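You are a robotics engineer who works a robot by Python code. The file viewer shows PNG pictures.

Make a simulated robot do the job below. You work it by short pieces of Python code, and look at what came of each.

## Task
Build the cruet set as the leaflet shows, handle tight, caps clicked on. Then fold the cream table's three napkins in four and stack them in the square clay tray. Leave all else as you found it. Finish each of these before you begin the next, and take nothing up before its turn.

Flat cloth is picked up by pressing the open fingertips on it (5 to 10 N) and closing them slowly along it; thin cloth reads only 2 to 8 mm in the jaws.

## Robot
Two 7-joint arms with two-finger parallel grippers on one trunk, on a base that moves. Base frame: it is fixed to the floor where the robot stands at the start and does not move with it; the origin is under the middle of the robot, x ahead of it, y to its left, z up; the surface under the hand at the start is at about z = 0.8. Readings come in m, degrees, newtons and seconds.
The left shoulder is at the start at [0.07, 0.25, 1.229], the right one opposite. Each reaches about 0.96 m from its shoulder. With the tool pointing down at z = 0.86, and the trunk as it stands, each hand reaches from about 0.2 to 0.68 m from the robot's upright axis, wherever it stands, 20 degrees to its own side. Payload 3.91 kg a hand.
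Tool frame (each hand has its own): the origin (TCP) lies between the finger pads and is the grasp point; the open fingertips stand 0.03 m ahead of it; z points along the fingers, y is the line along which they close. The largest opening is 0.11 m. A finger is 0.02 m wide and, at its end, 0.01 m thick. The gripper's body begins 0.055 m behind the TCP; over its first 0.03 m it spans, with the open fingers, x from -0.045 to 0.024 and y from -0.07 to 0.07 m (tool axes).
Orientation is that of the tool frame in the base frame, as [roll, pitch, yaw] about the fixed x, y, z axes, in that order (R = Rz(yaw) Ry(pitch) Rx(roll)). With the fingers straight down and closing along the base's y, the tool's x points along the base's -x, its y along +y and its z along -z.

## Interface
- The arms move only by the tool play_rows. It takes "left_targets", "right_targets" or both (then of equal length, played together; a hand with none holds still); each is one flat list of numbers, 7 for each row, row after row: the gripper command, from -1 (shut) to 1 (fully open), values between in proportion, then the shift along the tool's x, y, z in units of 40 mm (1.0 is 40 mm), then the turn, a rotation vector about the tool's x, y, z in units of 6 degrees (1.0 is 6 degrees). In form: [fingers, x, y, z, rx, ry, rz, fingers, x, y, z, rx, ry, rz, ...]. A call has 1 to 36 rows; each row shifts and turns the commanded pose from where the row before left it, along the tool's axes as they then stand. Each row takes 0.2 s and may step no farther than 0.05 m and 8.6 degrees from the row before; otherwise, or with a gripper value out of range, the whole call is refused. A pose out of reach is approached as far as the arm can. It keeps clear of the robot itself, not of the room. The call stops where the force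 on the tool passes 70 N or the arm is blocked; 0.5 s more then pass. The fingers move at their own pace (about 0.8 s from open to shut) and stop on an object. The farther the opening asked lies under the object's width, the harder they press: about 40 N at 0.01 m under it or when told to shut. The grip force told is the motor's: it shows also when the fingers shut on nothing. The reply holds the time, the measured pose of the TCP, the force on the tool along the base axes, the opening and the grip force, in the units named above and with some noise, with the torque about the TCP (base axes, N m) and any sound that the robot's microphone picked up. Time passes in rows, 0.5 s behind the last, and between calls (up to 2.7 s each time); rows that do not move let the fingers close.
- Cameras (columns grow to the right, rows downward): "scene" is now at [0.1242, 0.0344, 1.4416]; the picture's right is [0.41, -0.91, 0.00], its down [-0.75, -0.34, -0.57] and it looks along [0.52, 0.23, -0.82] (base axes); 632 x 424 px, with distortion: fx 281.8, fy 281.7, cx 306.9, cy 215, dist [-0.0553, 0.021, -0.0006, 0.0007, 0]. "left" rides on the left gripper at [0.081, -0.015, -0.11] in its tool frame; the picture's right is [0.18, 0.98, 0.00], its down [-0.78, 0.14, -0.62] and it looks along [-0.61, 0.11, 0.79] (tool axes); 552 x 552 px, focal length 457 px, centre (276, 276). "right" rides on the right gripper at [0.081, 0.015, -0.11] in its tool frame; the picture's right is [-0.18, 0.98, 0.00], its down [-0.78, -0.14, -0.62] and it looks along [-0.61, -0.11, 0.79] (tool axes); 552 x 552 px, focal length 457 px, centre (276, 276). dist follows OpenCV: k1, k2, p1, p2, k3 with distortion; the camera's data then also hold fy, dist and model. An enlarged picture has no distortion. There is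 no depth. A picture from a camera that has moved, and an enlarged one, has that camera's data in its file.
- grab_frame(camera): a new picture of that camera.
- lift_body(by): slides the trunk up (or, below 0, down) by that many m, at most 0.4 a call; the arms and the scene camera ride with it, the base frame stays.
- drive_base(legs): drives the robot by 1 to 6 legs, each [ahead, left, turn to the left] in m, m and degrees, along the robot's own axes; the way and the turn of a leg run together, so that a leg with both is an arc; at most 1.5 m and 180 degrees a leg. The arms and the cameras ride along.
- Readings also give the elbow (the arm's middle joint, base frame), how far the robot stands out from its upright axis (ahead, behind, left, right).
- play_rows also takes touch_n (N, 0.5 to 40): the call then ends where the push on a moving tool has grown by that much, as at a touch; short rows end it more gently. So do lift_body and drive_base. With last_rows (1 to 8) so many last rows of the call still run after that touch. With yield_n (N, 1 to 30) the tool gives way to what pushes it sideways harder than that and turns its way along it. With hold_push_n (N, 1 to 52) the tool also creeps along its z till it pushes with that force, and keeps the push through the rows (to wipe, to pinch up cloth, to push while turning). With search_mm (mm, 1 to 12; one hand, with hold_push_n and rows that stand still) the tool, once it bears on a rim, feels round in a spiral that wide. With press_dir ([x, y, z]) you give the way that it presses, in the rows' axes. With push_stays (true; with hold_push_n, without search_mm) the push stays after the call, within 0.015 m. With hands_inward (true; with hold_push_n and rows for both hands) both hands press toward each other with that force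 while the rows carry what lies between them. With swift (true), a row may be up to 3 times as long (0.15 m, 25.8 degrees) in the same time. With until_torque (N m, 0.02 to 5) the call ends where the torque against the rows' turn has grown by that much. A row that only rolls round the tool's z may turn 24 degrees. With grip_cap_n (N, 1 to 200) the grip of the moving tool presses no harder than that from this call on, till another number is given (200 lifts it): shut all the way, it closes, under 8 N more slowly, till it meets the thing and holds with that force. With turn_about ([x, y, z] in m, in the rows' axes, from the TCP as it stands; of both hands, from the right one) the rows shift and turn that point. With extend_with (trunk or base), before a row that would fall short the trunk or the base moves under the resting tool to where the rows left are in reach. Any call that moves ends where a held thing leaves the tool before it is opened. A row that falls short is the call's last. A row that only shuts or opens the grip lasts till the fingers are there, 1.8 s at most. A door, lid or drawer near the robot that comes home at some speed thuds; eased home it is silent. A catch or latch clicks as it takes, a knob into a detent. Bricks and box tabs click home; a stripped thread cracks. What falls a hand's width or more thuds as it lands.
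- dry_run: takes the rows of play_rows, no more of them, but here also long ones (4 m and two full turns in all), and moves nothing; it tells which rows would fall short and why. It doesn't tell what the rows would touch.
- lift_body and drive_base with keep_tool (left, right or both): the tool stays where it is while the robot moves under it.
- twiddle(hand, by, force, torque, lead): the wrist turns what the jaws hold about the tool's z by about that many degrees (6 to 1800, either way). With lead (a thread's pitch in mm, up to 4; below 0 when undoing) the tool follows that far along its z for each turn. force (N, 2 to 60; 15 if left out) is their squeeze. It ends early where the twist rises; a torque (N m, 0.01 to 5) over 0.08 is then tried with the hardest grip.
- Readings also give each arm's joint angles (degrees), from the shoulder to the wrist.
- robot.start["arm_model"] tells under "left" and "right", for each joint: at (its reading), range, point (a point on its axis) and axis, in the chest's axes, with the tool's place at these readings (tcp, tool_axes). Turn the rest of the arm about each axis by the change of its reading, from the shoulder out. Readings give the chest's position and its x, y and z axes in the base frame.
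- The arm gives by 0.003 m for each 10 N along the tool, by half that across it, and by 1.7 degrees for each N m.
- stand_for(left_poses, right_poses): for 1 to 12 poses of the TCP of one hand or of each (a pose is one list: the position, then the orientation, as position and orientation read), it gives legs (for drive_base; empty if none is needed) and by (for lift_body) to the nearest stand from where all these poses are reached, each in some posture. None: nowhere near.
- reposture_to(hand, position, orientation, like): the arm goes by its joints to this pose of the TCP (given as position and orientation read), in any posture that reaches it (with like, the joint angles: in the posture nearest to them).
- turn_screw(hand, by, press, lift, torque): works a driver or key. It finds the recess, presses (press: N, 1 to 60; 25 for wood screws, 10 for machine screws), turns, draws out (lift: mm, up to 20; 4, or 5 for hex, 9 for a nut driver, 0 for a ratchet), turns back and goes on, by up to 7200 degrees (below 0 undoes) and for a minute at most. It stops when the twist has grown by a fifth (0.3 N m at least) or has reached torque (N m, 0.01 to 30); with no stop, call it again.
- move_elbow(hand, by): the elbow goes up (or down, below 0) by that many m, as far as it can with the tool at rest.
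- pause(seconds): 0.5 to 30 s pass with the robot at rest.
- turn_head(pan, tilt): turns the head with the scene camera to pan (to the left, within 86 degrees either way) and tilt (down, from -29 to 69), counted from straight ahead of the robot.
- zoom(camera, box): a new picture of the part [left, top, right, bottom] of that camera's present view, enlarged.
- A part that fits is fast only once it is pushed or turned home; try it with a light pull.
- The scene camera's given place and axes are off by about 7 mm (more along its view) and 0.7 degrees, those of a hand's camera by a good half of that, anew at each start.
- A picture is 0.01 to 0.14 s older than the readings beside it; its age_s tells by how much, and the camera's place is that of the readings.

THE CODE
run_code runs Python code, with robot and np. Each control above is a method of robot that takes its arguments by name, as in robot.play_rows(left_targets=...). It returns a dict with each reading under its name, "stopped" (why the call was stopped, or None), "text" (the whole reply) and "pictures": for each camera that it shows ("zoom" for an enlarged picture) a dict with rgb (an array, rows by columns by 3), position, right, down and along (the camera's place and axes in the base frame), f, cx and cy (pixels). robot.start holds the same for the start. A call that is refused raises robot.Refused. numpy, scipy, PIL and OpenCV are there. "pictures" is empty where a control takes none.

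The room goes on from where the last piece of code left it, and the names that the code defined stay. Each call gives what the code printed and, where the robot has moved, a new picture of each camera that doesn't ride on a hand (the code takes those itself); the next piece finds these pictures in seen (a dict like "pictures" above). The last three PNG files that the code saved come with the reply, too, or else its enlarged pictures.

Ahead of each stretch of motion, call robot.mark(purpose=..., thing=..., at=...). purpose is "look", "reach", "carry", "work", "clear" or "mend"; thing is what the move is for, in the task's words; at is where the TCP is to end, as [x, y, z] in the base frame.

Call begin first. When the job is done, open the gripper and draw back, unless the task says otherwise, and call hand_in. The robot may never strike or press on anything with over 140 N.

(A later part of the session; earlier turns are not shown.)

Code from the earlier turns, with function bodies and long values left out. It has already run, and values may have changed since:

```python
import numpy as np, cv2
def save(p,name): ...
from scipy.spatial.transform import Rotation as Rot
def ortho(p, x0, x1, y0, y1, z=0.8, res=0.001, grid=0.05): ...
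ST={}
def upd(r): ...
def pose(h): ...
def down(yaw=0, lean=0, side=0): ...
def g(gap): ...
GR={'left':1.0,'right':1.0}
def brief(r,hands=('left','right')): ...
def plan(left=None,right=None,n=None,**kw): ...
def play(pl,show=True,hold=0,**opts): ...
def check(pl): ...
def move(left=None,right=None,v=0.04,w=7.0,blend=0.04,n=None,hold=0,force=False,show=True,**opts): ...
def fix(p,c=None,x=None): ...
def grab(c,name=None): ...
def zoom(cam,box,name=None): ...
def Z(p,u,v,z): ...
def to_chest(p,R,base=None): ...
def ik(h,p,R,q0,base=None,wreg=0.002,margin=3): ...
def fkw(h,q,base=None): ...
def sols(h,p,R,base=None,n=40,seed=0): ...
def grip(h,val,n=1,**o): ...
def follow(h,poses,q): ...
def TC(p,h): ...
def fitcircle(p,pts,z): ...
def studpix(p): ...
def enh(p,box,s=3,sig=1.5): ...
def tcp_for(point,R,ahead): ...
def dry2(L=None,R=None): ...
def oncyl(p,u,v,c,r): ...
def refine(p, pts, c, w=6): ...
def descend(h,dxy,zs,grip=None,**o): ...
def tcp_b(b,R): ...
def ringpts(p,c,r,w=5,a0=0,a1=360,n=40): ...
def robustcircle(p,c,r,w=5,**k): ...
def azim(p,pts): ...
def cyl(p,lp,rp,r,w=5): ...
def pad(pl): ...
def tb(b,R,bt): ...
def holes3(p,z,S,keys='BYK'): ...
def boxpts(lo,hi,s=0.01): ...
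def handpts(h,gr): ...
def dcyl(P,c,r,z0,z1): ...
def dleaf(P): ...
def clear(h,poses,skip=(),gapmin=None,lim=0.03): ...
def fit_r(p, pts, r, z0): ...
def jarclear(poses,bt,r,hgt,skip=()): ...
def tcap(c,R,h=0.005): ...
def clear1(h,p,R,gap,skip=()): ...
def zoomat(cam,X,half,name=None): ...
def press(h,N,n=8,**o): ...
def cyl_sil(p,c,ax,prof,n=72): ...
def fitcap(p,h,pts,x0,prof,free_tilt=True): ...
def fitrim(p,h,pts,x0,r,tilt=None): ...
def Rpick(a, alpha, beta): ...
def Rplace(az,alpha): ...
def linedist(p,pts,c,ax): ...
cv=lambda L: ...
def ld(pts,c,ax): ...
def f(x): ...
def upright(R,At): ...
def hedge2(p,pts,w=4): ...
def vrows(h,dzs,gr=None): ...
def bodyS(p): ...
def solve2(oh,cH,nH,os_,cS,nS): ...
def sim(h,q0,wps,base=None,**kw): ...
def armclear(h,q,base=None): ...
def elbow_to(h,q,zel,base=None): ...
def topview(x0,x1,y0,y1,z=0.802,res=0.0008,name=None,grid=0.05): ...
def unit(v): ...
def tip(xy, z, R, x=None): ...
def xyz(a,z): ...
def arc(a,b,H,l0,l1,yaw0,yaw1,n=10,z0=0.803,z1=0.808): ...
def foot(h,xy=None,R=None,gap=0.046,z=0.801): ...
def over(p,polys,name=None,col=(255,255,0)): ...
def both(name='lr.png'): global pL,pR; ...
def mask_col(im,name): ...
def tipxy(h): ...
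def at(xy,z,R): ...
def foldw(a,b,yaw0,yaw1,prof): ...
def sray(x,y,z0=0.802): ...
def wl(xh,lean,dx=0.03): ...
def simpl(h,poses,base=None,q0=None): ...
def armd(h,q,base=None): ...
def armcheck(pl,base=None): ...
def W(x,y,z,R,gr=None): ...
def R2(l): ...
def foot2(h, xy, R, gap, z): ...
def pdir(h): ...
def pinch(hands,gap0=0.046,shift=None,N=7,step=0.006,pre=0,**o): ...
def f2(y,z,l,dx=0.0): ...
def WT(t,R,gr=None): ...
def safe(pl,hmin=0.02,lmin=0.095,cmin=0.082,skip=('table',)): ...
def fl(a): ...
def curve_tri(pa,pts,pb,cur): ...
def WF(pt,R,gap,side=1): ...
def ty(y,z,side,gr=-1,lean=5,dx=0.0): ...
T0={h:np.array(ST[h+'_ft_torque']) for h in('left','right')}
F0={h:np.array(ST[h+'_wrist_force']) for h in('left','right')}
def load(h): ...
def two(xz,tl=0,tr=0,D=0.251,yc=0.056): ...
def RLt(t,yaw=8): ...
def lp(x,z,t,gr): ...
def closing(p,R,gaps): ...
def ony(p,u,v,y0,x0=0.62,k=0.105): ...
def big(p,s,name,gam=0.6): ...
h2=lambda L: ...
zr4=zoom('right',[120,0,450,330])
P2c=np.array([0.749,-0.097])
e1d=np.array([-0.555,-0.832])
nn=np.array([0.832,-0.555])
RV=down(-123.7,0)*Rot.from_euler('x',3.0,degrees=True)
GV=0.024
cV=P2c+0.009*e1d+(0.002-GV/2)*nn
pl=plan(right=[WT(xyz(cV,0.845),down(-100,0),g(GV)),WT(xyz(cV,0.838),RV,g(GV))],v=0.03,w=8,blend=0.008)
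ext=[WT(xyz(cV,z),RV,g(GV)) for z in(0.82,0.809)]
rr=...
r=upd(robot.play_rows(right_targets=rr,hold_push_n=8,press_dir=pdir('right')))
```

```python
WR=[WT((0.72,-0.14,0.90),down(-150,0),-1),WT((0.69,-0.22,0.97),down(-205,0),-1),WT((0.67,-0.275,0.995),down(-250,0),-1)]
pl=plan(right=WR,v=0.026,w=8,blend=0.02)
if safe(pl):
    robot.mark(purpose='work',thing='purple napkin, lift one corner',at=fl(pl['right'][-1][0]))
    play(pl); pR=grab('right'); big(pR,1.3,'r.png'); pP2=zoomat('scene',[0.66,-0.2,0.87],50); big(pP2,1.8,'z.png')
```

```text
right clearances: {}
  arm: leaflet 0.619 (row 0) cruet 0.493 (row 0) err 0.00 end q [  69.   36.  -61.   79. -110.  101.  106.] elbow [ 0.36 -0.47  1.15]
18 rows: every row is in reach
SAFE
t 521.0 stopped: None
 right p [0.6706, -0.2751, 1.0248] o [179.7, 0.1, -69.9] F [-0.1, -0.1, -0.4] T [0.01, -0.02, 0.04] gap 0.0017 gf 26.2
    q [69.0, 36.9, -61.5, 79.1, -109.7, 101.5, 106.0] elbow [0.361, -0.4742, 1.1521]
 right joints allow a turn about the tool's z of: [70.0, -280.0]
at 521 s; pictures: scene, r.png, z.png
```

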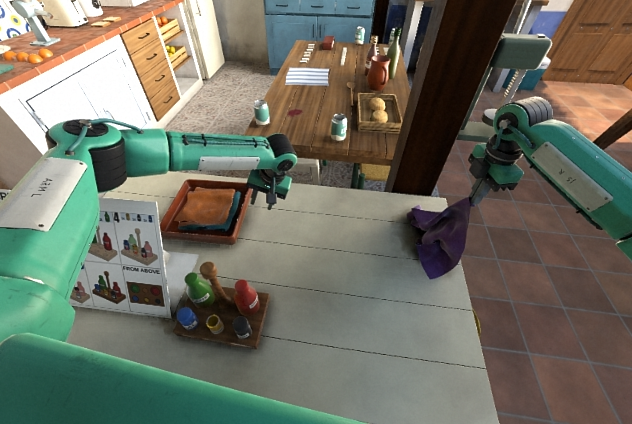

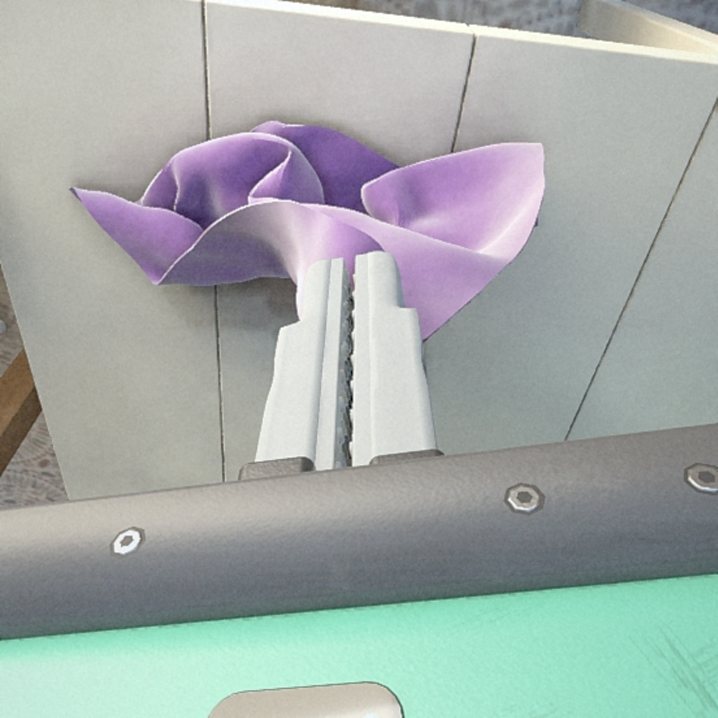

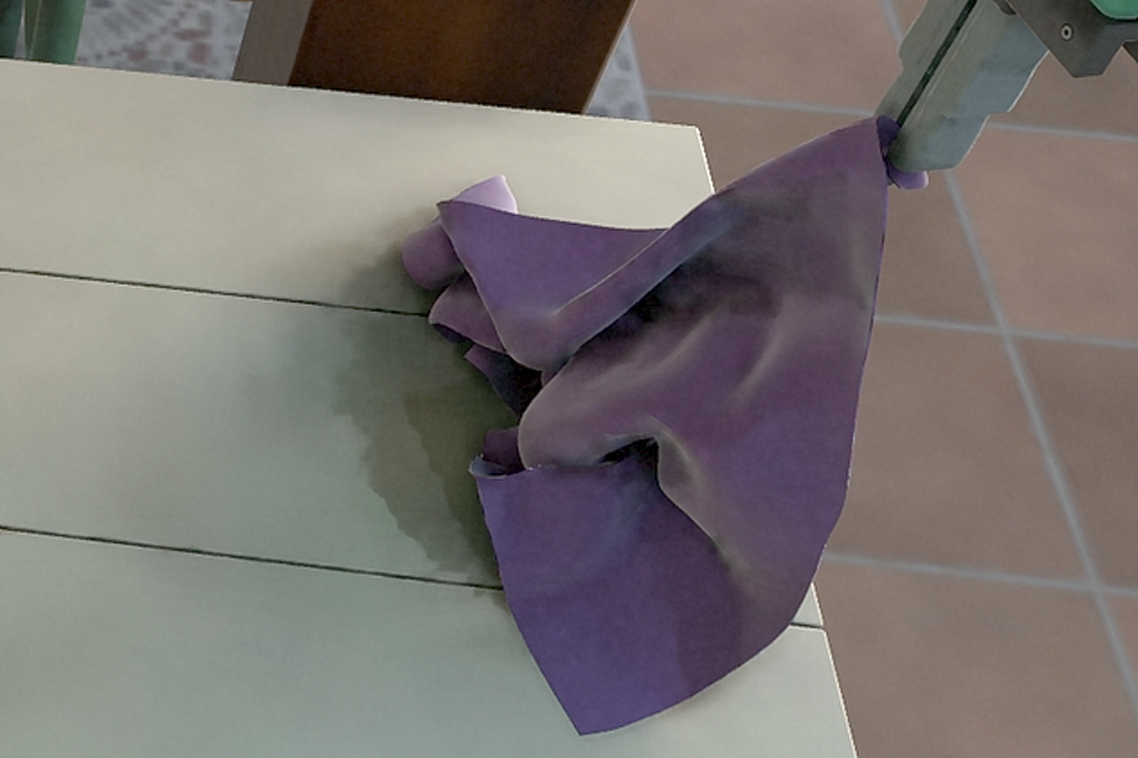

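```python
P1c=Z(pP2,581/1.8,734/1.8,0.801)[:2]; he=Z(pP2,660/1.8,712/1.8,0.801)[:2]; se=Z(pP2,520/1.8,630/1.8,0.801)[:2]
hd=unit(he-P1c); sd=unit(se-P1c); print(P1c,np.degrees(np.arctan2(hd[1],hd[0])),np.degrees(np.arctan2(sd[1],sd[0])))
yawL=np.degrees(np.arctan2(hd[1],hd[0])); nL=np.array([hd[1],-hd[0]])
GV=0.026; cV=P1c+0.010*hd+(0.002-GV/2)*nL; RV=down(yawL,0)*Rot.from_euler('x',-1.3,degrees=True)
pl=plan(left=[WT((0.62,0.03,0.90),down(-30,0,5),g(0.03)),WT(xyz(cV,0.845),RV,g(GV))],v=0.034,w=7,blend=0.02)
safe({'left':pl['left']+[WT(xyz(cV,0.797),RV,g(GV))]})
```

```text
[ 0.5523 -0.2215] -61.94316780673245 25.45240692117808
left clearances: {}
  arm: leaflet 0.137 (row 0) cruet 0.199 (row 11) err 0.00 end q [  70.  -22. -103.   38.   81.  -72.    2.] elbow [0.39 0.08 1.13]
18 rows: every row is in reach
SAFE
at 521 s; pictures: scene
```

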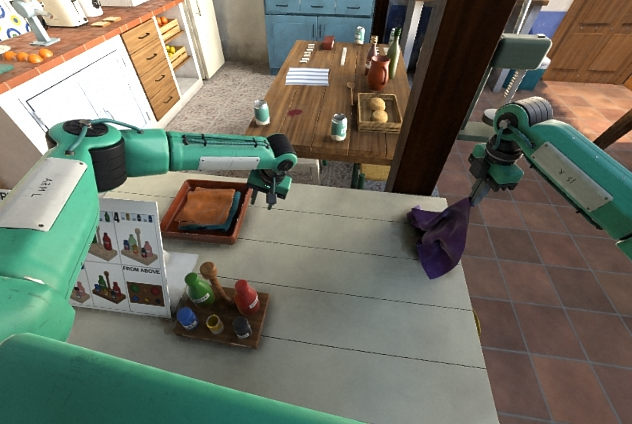

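```python
robot.mark(purpose='reach',thing='purple napkin, near corner',at=fl(xyz(cV,0.831)))
play(pl); T0['left']=np.array(ST['left_ft_torque']); F0['left']=np.array(ST['left_wrist_force'])
pL=grab('left'); z1=zoom('left',[130,40,430,340]); over({**z1,'rgb':(255*(z1['rgb']/255.)**0.6).astype(np.uint8)},foot('left',cV,RV,GV,0.801),'l.png')
im=ortho(fix(z1),0.52,0.62,-0.28,-0.18,0.801,0.00016,0.01); save((255*(im/255.)**0.6).astype(np.uint8),'o.png'); print(cV)
```

```text
t 525.0 stopped: None
 left p [0.5653, -0.2253, 0.8756] o [178.7, 0.2, 118.1] F [0.6, 0.6, 1.0] T [-0.08, 0.08, 0.0] gap 0.0270 gf 0.0
    q [74.6, -19.3, -100.5, 46.8, 81.2, -76.1, 6.7] elbow [0.405, 0.1009, 1.1592]
 left joints allow a turn about the tool's z of: [170.0, -170.0]
[ 0.5667 -0.2251]
at 525 s; pictures: scene, l.png, o.png
```

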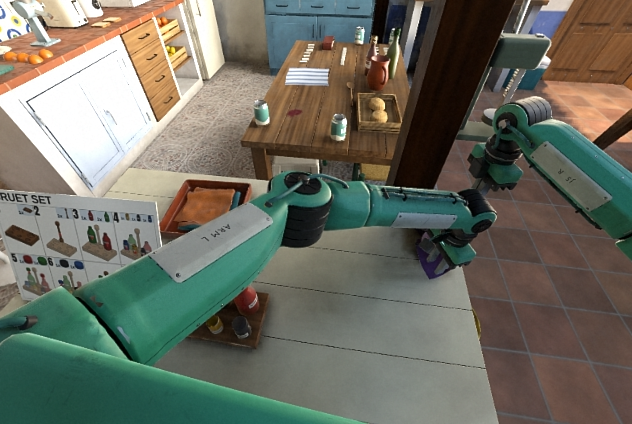

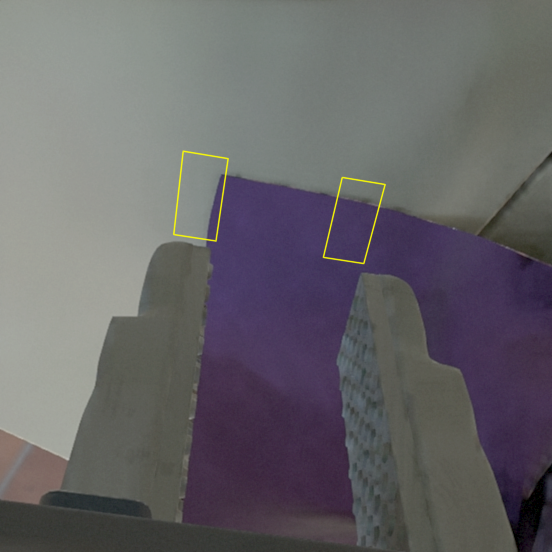

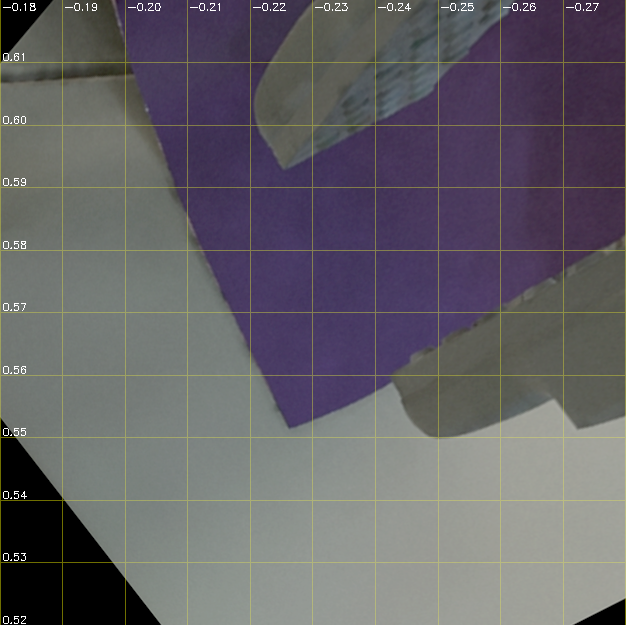

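```python
cV=np.array([0.5712,-0.2283]); RV=down(-64,0); GV=0.027
ext=[WT(xyz(cV,z),RV,g(GV)) for z in(0.83,0.815,0.806)]
if check({'left':ext+[WT(xyz(cV,0.796),RV,g(GV))]}):
    play({'left':ext},show=False); r=press('left',8,6); off=load('left')[0]; print(load('left'))
    if r['left_wrist_force'][2]>5:
        rx=-np.clip(off/0.018,-1,1)*0.45
        robot.mark(purpose='work',thing='purple napkin, pinch near corner',at=fl(xyz(cV,0.831)))
        rr=sum([[g(x),0,0.0005/0.04,0,a/6,0,0] for x,a in zip((0.027,0.022,0.017,0.012,0.007,0.0),(rx,rx*0.3,0,0,0,0))],[])+[-1,0,0,0,0,0,0]*2
        r=upd(robot.play_rows(left_targets=rr,hold_push_n=8)); GR['left']=-1; brief(r,['left'])
    big(zoom('left',[130,40,430,340]),1.3,'l.png')
```

```text
4 rows: left hand would fall short: row 3, 4 (row 3: the arm would meet the robot's body; short by 0.005 m and 0.0 degrees; the last pose is in reach with the trunk moved by -0.15 m; with extend_with the robot looks for a place from which the rows are in reach)
at 525 s; pictures: scene
```

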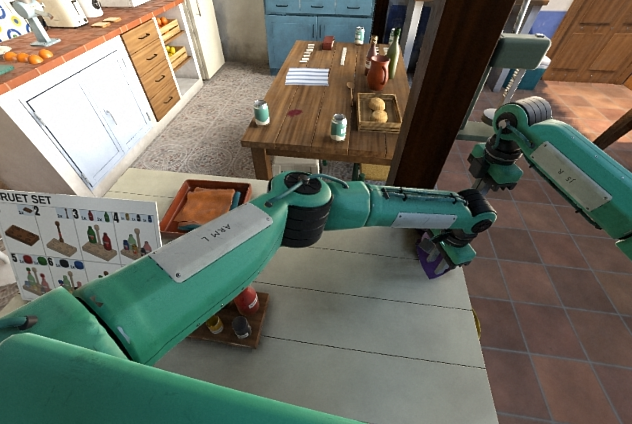

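```python
P1c=np.array([0.5515,-0.226]); hd=np.array([0.438,-0.899]); nL=np.array([-0.899,-0.438])
cV=P1c+0.0045*hd-0.0175*nL; RV=down(-64,14)
ext=[(tip(cV,z,RV),RV,g(GV)) for z in(0.83,0.815,0.806)]
pl=plan(left=[(tip(cV,0.825,RV),RV,g(GV)),(tip(cV,0.806,RV),RV,g(GV))],v=0.015,w=6,blend=0.005)
if safe({'left':pl['left']+[(tip(cV,0.796,RV),RV,g(GV))]}):
    play(pl,show=False); T0['left']=np.array(ST['left_ft_torque']); F0['left']=np.array(ST['left_wrist_force']); r=press('left',8,6); off=load('left')[0]; print(load('left'))
    big(zoom('left',[130,40,430,340]),1.3,'l0.png')
    if r['left_wrist_force'][2]>5:
        rx=-np.clip(off/0.018,-1,1)*0.45
        robot.mark(purpose='work',thing='purple napkin, pinch near corner',at=fl(tip(cV,0.801,RV)))
        rr=sum([[g(x),0,0.0005/0.04,0,a/6,0,0] for x,a in zip((0.027,0.022,0.017,0.012,0.007,0.0),(rx,rx*0.3,0,0,0,0))],[])+[-1,0,0,0,0,0,0]*2
        r=upd(robot.play_rows(left_targets=rr,hold_push_n=8,press_dir=pdir('left'))); GR['left']=-1; brief(r,['left'])
    big(zoom('left',[130,40,430,340]),1.3,'l.png')
```

```text
left clearances: {}
  arm: leaflet 0.296 (row 3) cruet 0.177 (row 5) err 0.00 end q [  70.  -13. -101.   54.   75.  -59.    7.] elbow [0.41 0.14 1.12]
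6 rows: every row is in reach
SAFE
t 528.4 stopped: None
 left p [0.5698, -0.2248, 0.8338] o [180.0, 13.7, 116.1] F [0.0, 1.8, 8.3] T [-0.01, 0.15, -0.02] gap 0.0270 gf 0.0
    q [70.8, -12.8, -101.5, 54.5, 76.3, -59.9, 7.7] elbow [0.411, 0.1448, 1.1288]
 left joints allow a turn about the tool's z of: [180.0, -170.0]
(0.0013, 7.5)
t 535.8 stopped: None
 left p [0.5722, -0.2235, 0.8337] o [-179.9, 14.1, 115.9] F [0.7, -0.7, 9.3] T [-0.06, 0.11, -0.01] gap 0.0020 gf 5.0
    q [70.6, -12.5, -101.1, 54.4, 76.2, -59.7, 6.9] elbow [0.4111, 0.147, 1.1281]
 left joints allow a turn about the tool's z of: [170.0, -170.0]
at 536 s; pictures: scene, l0.png, l.png
```

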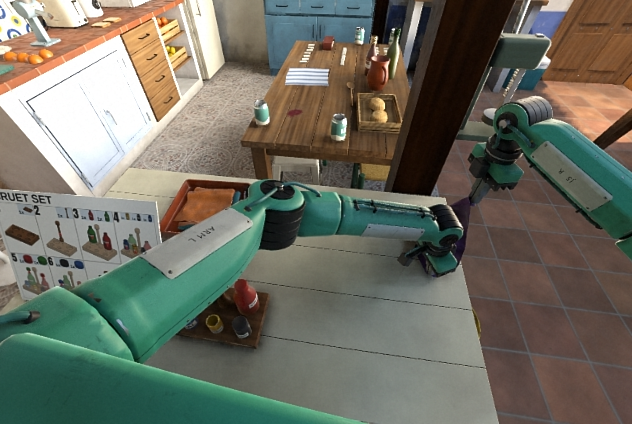

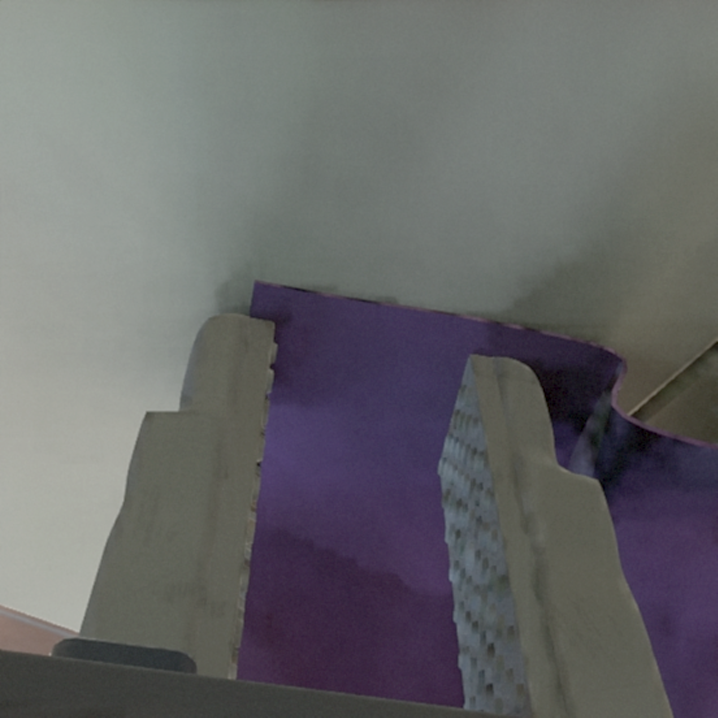

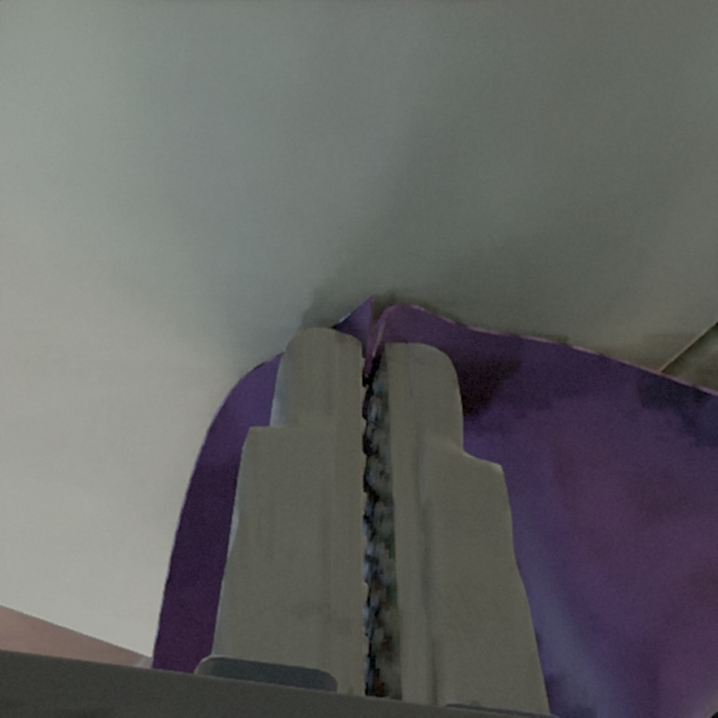

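```python
def lift_plan(dz):
    WL=[WT((0.555,-0.16,0.91),down(-70,14),-1),WT((0.48,-0.03,1.05-dz*0.6),down(-82,14),-1),WT((0.38,0.058,1.15-dz),down(-88,14),-1)]
    WR=[WT((0.645,-0.278,1.02),down(-256,0),-1),WT((0.53,-0.262,1.09-dz*0.6),down(-265,0),-1),WT((0.385,-0.218,1.15-dz),down(-268,0),-1)]
    return plan(left=WL,right=WR,v=0.032,blend=0.04)
for dz in(0,0.06):
    pl=lift_plan(dz); safe(pl)
    print('max span',max(np.linalg.norm(a[0]+a[1].apply([0,0,0.03])-b[0]-b[1].apply([0,0,0.03])) for a,b in zip(pl['left'],pl['right'])))
```

```text
left clearances: {}
  arm: leaflet 0.207 (row 8) cruet 0.178 (row 1) err 0.00 end q [100.  38. -82. 129. 104. -82.   4.] elbow [0.37 0.48 1.32]
right clearances: {}
  arm: leaflet 0.723 (row 16) cruet 0.608 (row 18) err 0.00 end q [ 78.  49. -55. 131. -79. 115. 170.] elbow [ 0.32 -0.55  1.21]
19 rows: every row is in reach
SAFE
max span 0.2760452861397927
left clearances: {}
  arm: leaflet 0.197 (row 8) cruet 0.178 (row 1) err 0.00 end q [ 95.  39. -88. 131.  96. -77.   4.] elbow [0.37 0.48 1.29]
right clearances: {}
  arm: leaflet 0.699 (row 16) cruet 0.571 (row 16) err 0.00 end q [ 66.  49. -52. 134. -89. 114. 167.] elbow [ 0.3  -0.55  1.16]
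17 rows: every row is in reach
SAFE
max span 0.2760452861397927
at 536 s; pictures: scene
```

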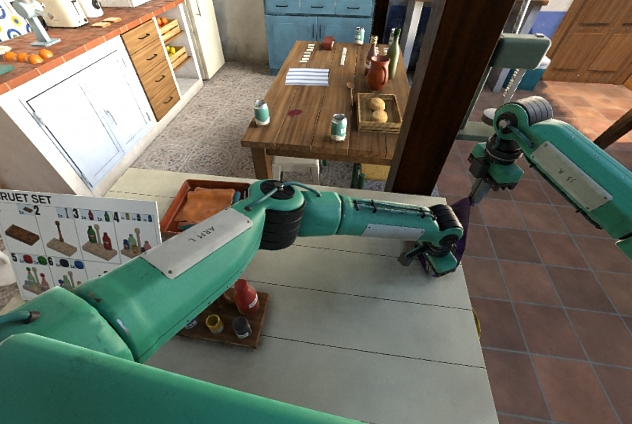

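```python
WL=[WT((0.555,-0.16,0.91),down(-70,14),-1),WT((0.49,-0.03,1.02),down(-82,14),-1),WT((0.40,0.058,1.095),down(-88,14),-1)]
WR=[WT((0.645,-0.278,1.02),down(-256,2),-1),WT((0.54,-0.262,1.06),down(-262,5),-1),WT((0.405,-0.218,1.095),down(-265,8),-1)]
pl=plan(left=WL,right=WR,v=0.032,blend=0.04)
if safe(pl):
    robot.mark(purpose='work',thing='purple napkin, lift and spread',at=[0.40,0.065,1.184])
    play(pl,show=False); r=upd(robot.lift_body(by=0.06)); brief(r); both(); pz=zoomat('scene',[0.40,-0.07,1.0],110); big(pz,1.5,'z.png')
```

```text
left clearances: {}
  arm: leaflet 0.199 (row 8) cruet 0.178 (row 1) err 0.00 end q [ 95.  39. -87. 127.  97. -78.   1.] elbow [0.37 0.48 1.29]
right clearances: {}
  arm: leaflet 0.726 (row 16) cruet 0.597 (row 16) err 0.00 end q [ 64.  53. -49. 130. -87. 108. 158.] elbow [ 0.28 -0.56  1.16]
17 rows: every row is in reach
SAFE
t 541.9 stopped: None
 left p [0.3992, 0.0638, 1.1804] o [179.7, 13.8, 92.1] F [1.1, 0.5, 0.7] T [-0.05, 0.15, -0.02] gap 0.0020 gf 4.8
    q [95.2, 37.5, -87.7, 127.9, 95.5, -78.0, 2.8] elbow [0.3749, 0.48, 1.353]
 right p [0.4056, -0.2203, 1.1831] o [-179.7, 8.1, -85.1] F [-0.5, -0.6, -0.6] T [0.08, -0.06, 0.05] gap 0.0017 gf 25.8
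    q [69.9, 56.4, -57.2, 130.9, -85.3, 101.5, 157.6] elbow [0.274, -0.5722, 1.2512]
at 544 s; pictures: scene, lr.png, z.png
```

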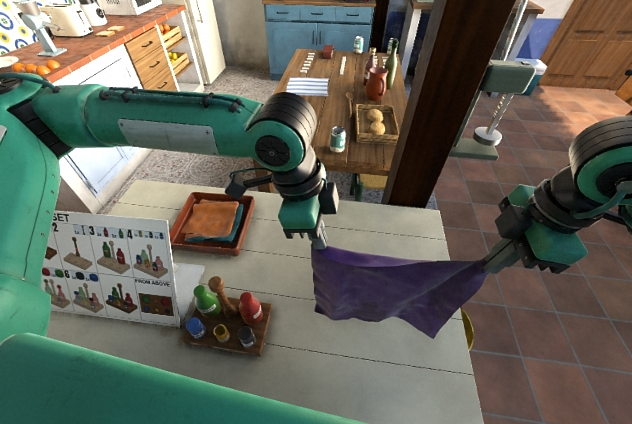

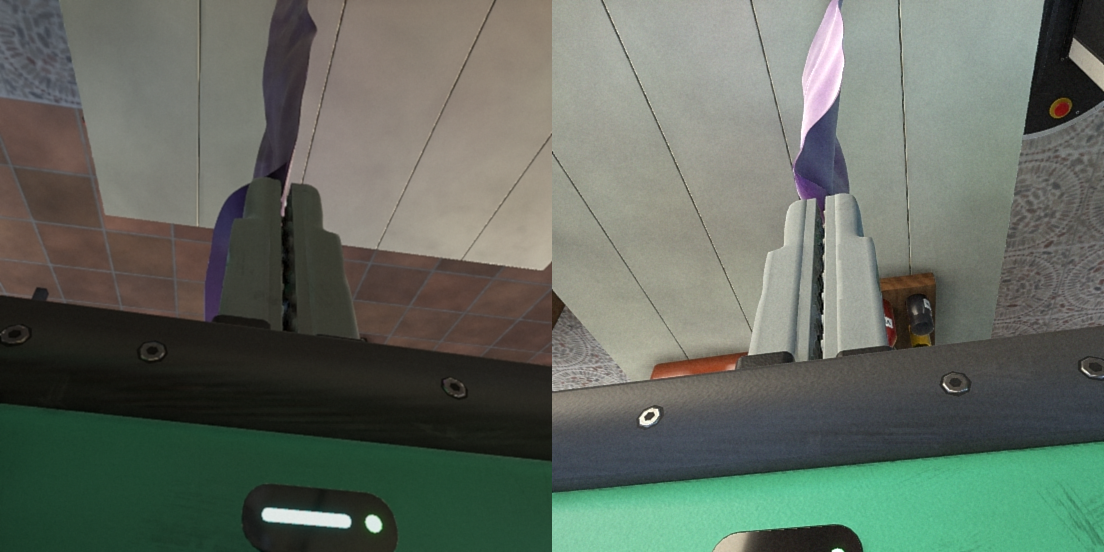

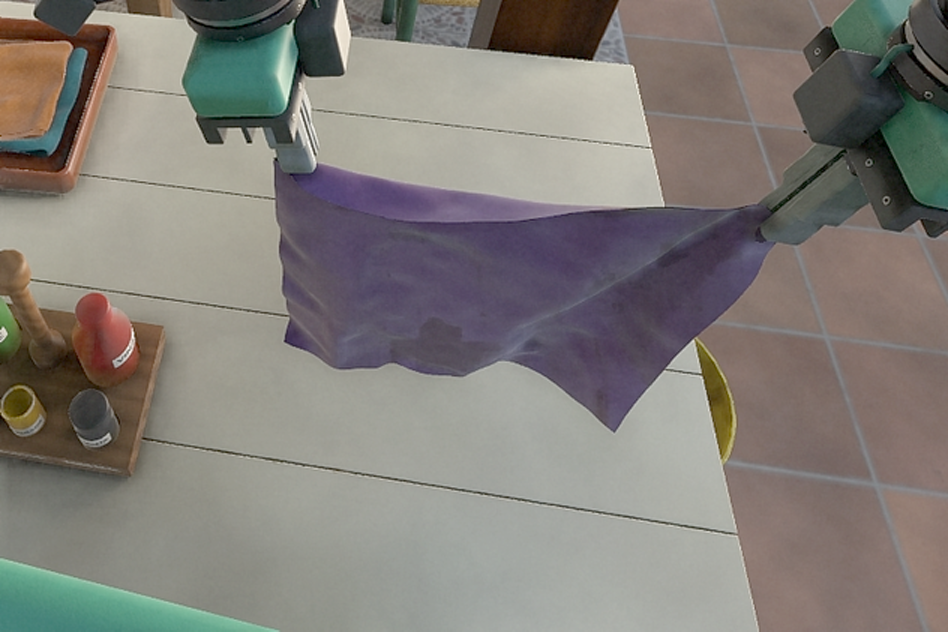

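```python
pl_,Rl_=pose('left'); pr_,Rr_=pose('right')
r=play({'left':[(pl_+[0,0.004*k,0],Rl_,-1) for k in(1,2)],'right':[(pr_+[0,-0.004*k,0],Rr_,-1) for k in(1,2)]},hold=2)
print(np.linalg.norm(tipxy('left')-tipxy('right'))); pz=zoomat('scene',[0.40,-0.07,1.0],110); big(pz,1.5,'z.png'); both()
```

```text
t 545.2 stopped: None
 left p [0.3989, 0.0713, 1.1814] o [179.7, 14.0, 92.1] F [0.8, -0.8, 1.0] T [-0.06, 0.11, -0.01] gap 0.0020 gf 4.3
    q [95.1, 38.9, -87.4, 128.5, 95.7, -78.1, 1.9] elbow [0.3699, 0.4879, 1.3518]
 right p [0.4054, -0.2288, 1.1834] o [-179.7, 8.1, -85.1] F [0.0, 0.8, -0.6] T [0.05, 0.02, 0.05] gap 0.0017 gf 26.1
    q [69.6, 57.8, -56.7, 130.9, -85.0, 101.4, 156.3] elbow [0.266, -0.5779, 1.2531]
 left joints allow a turn about the tool's z of: [170.0, -170.0]
 right joints allow a turn about the tool's z of: [10.0, -320.0]
0.28869129547048605
at 546 s; pictures: scene, z.png, lr.png
```

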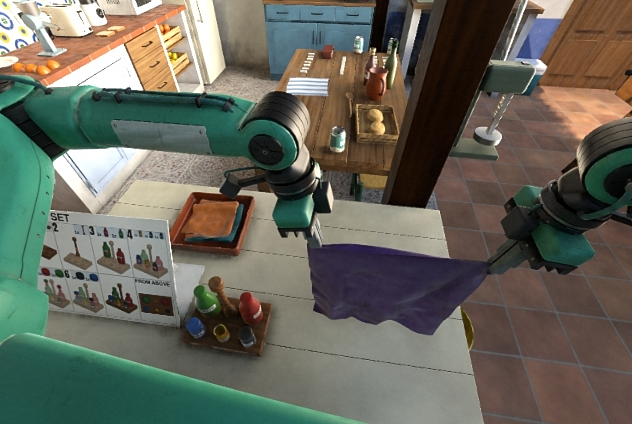

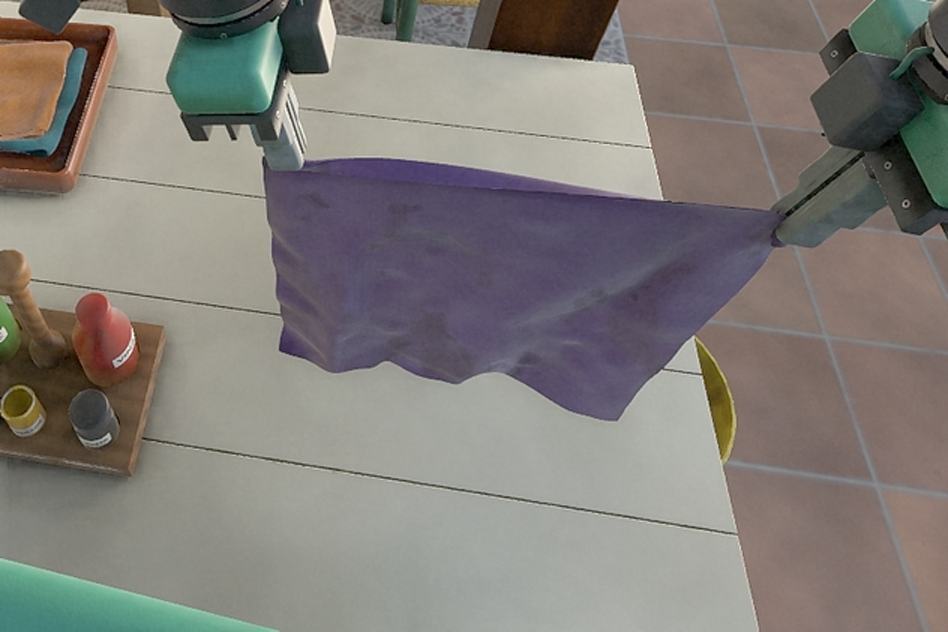

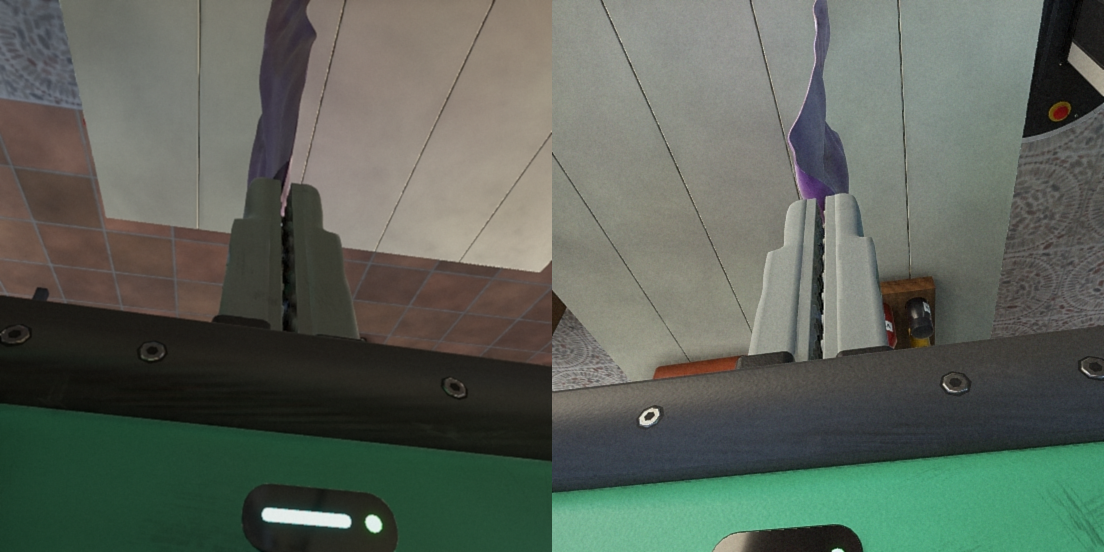

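```python
xz=[(0.388,1.105),(0.402,1.07),(0.464,1.018),(0.555,0.945)]
L_=[WT((x,0.064+(x-0.4)*0.05,z),down(-88,14),-1) for x,z in xz]; R_=[WT((x+0.008,0.064+(x-0.4)*0.05-0.2865,z),down(-266,8),-1) for x,z in xz]
pl=plan(left=L_,right=R_,v=0.022,blend=0.012)
if safe(pl):
    robot.mark(purpose='work',thing='purple napkin, first fold',at=[0.42,0.06,0.83])
    play(pl); both(); pz,im=topview(0.28,0.7,-0.35,0.2,res=0.0006,name='top.png')
```

```text
left clearances: {}
  arm: leaflet 0.182 (row 14) cruet 0.222 (row 14) err 0.00 end q [ 78.  32. -98.  96.  84. -64. -24.] elbow [0.39 0.45 1.25]
right clearances: {}
  arm: leaflet 0.691 (row 14) cruet 0.544 (row 14) err 0.00 end q [  58.   44.  -69.   97. -107.   85.  135.] elbow [ 0.31 -0.51  1.17]
15 rows: every row is in reach
SAFE
t 549.9 stopped: None
 left p [0.5547, 0.0799, 0.9733] o [-179.7, 14.0, 91.8] F [0.8, 0.0, 1.2] T [-0.02, 0.11, -0.01] gap 0.0020 gf 5.2
    q [77.9, 32.3, -97.6, 96.8, 83.6, -64.5, -23.7] elbow [0.3879, 0.449, 1.2451]
 right p [0.5627, -0.2179, 0.9743] o [179.8, 8.0, -86.2] F [-0.1, 0.1, -0.5] T [0.02, 0.0, 0.05] gap 0.0017 gf 25.5
    q [57.4, 44.1, -68.1, 98.1, -107.2, 85.5, 135.4] elbow [0.3059, -0.513, 1.1651]
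 left joints allow a turn about the tool's z of: [140.0, -200.0]
 right joints allow a turn about the tool's z of: [40.0, -310.0]
at 550 s; pictures: scene, lr.png, top.png
```

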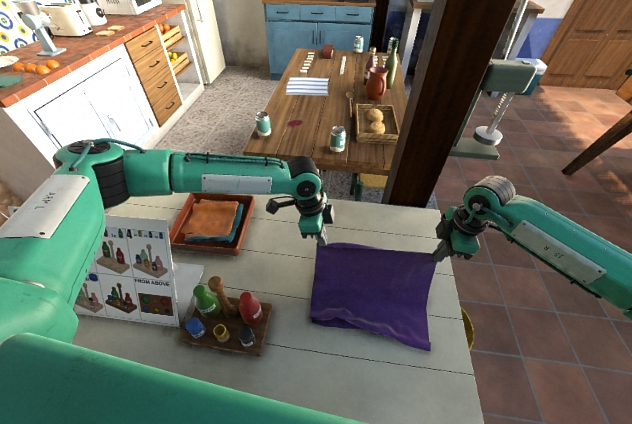

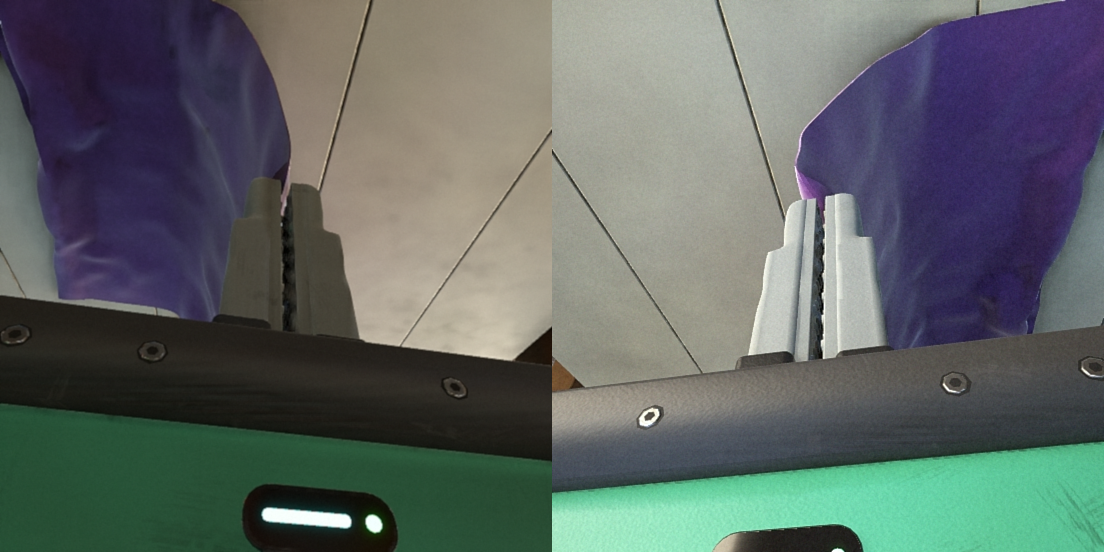

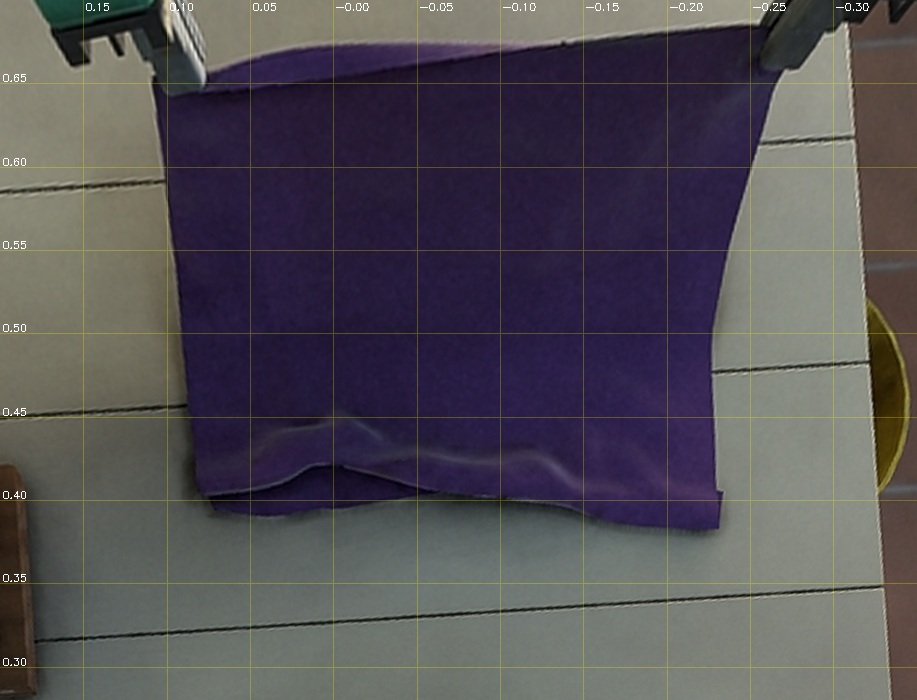

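```python
pz=zoomat('scene',[0.43,-0.07,0.81],48); big(pz,2,'z.png',0.5); big(zoom('left',[0,0,320,320]),1.5,'l.png',0.6); big(zoom('right',[212,0,552,340]),1.5,'r.png',0.6)
```

```text
at 550 s; pictures: z.png, l.png, r.png
```

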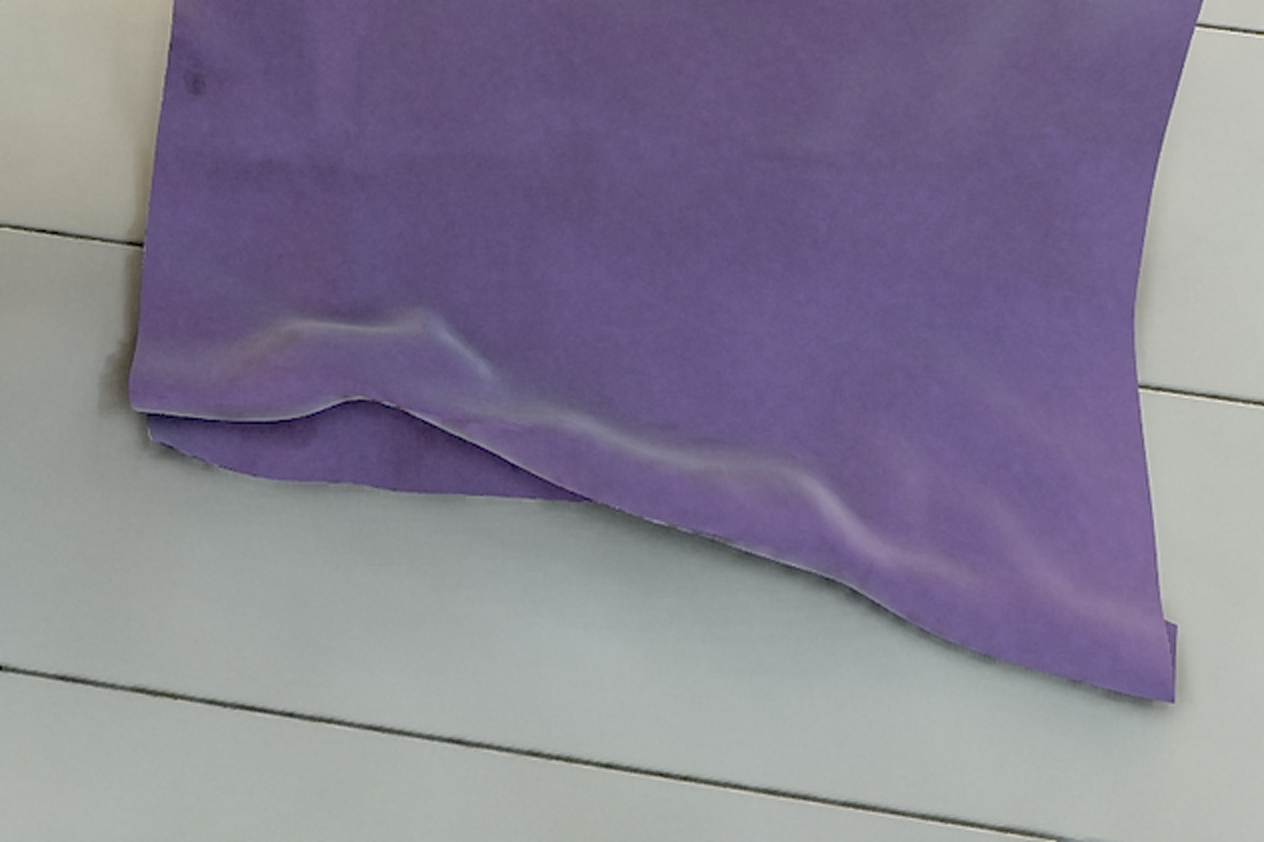

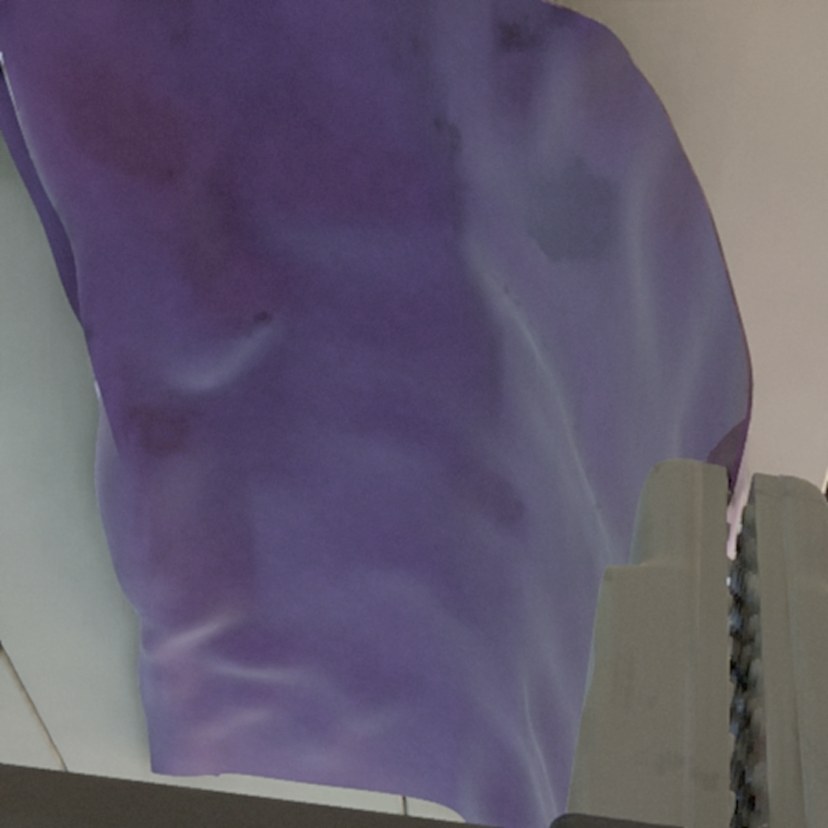

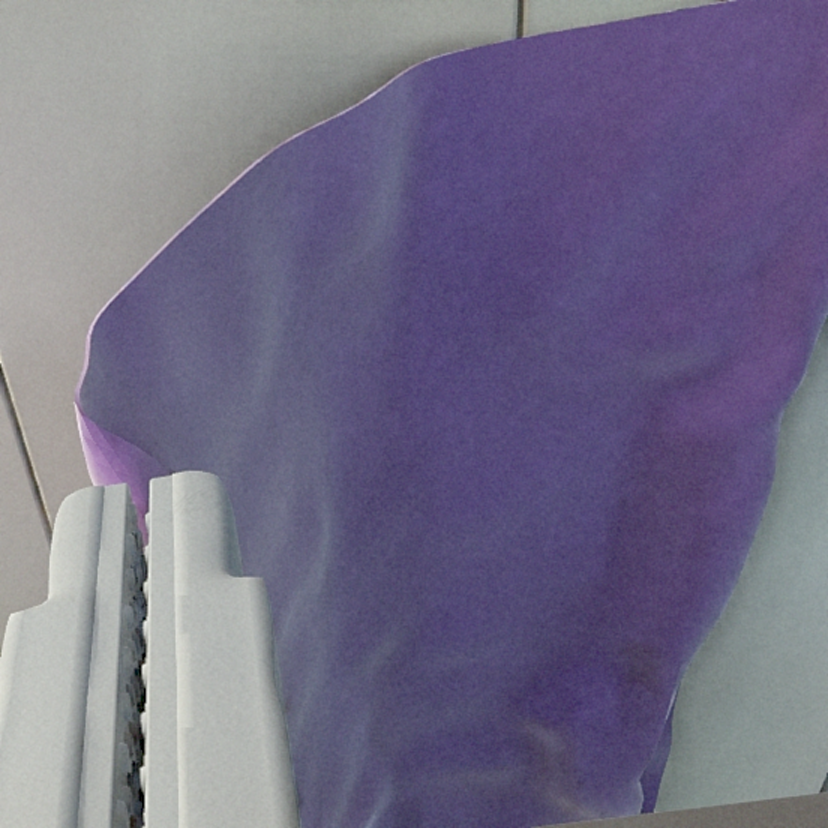

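```python
def hang(xz,D=0.2865): 
    return [WT((x,0.064+(x-0.4)*0.05,z),down(-88,14),-1) for x,z in xz],[WT((x+0.008,0.064+(x-0.4)*0.05-D,z),down(-266,8),-1) for x,z in xz]
L_,R_=hang([(0.46,1.055),(0.375,1.125)])
pl=plan(left=L_,right=R_,v=0.028,blend=0.02)
if safe(pl):
    robot.mark(purpose='mend',thing='purple napkin, tucked edge',at=fl(pl['left'][-1][0]))
    play(pl,hold=2); both(); pz=zoomat('scene',[0.39,-0.07,0.87],70); big(pz,1.8,'z.png')
```

```text
left clearances: {}
  arm: leaflet 0.185 (row 0) cruet 0.225 (row 0) err 0.00 end q [ 93.  39. -90. 132.  92. -76.   5.] elbow [0.37 0.49 1.34]
right clearances: {}
  arm: leaflet 0.690 (row 0) cruet 0.545 (row 0) err 0.00 end q [ 66.  59. -58. 134. -88.  99. 159.] elbow [ 0.26 -0.59  1.24]
11 rows: every row is in reach
SAFE
t 552.8 stopped: None
 left p [0.3745, 0.0689, 1.1538] o [-179.9, 14.0, 92.3] F [0.9, 0.0, 1.1] T [-0.02, 0.13, -0.02] gap 0.0020 gf 4.1
    q [93.0, 38.6, -89.6, 132.3, 91.7, -76.2, 6.2] elbow [0.3721, 0.4859, 1.3381]
 right p [0.3837, -0.229, 1.1544] o [-180.0, 8.0, -85.8] F [-0.2, -0.2, -0.9] T [0.06, -0.01, 0.05] gap 0.0017 gf 26.2
    q [66.2, 60.0, -58.2, 134.9, -87.8, 98.4, 157.9] elbow [0.2489, -0.5861, 1.2441]
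 left joints allow a turn about the tool's z of: [170.0, -160.0]
 right joints allow a turn about the tool's z of: [10.0, -330.0]
at 555 s; pictures: scene, lr.png, z.png
```

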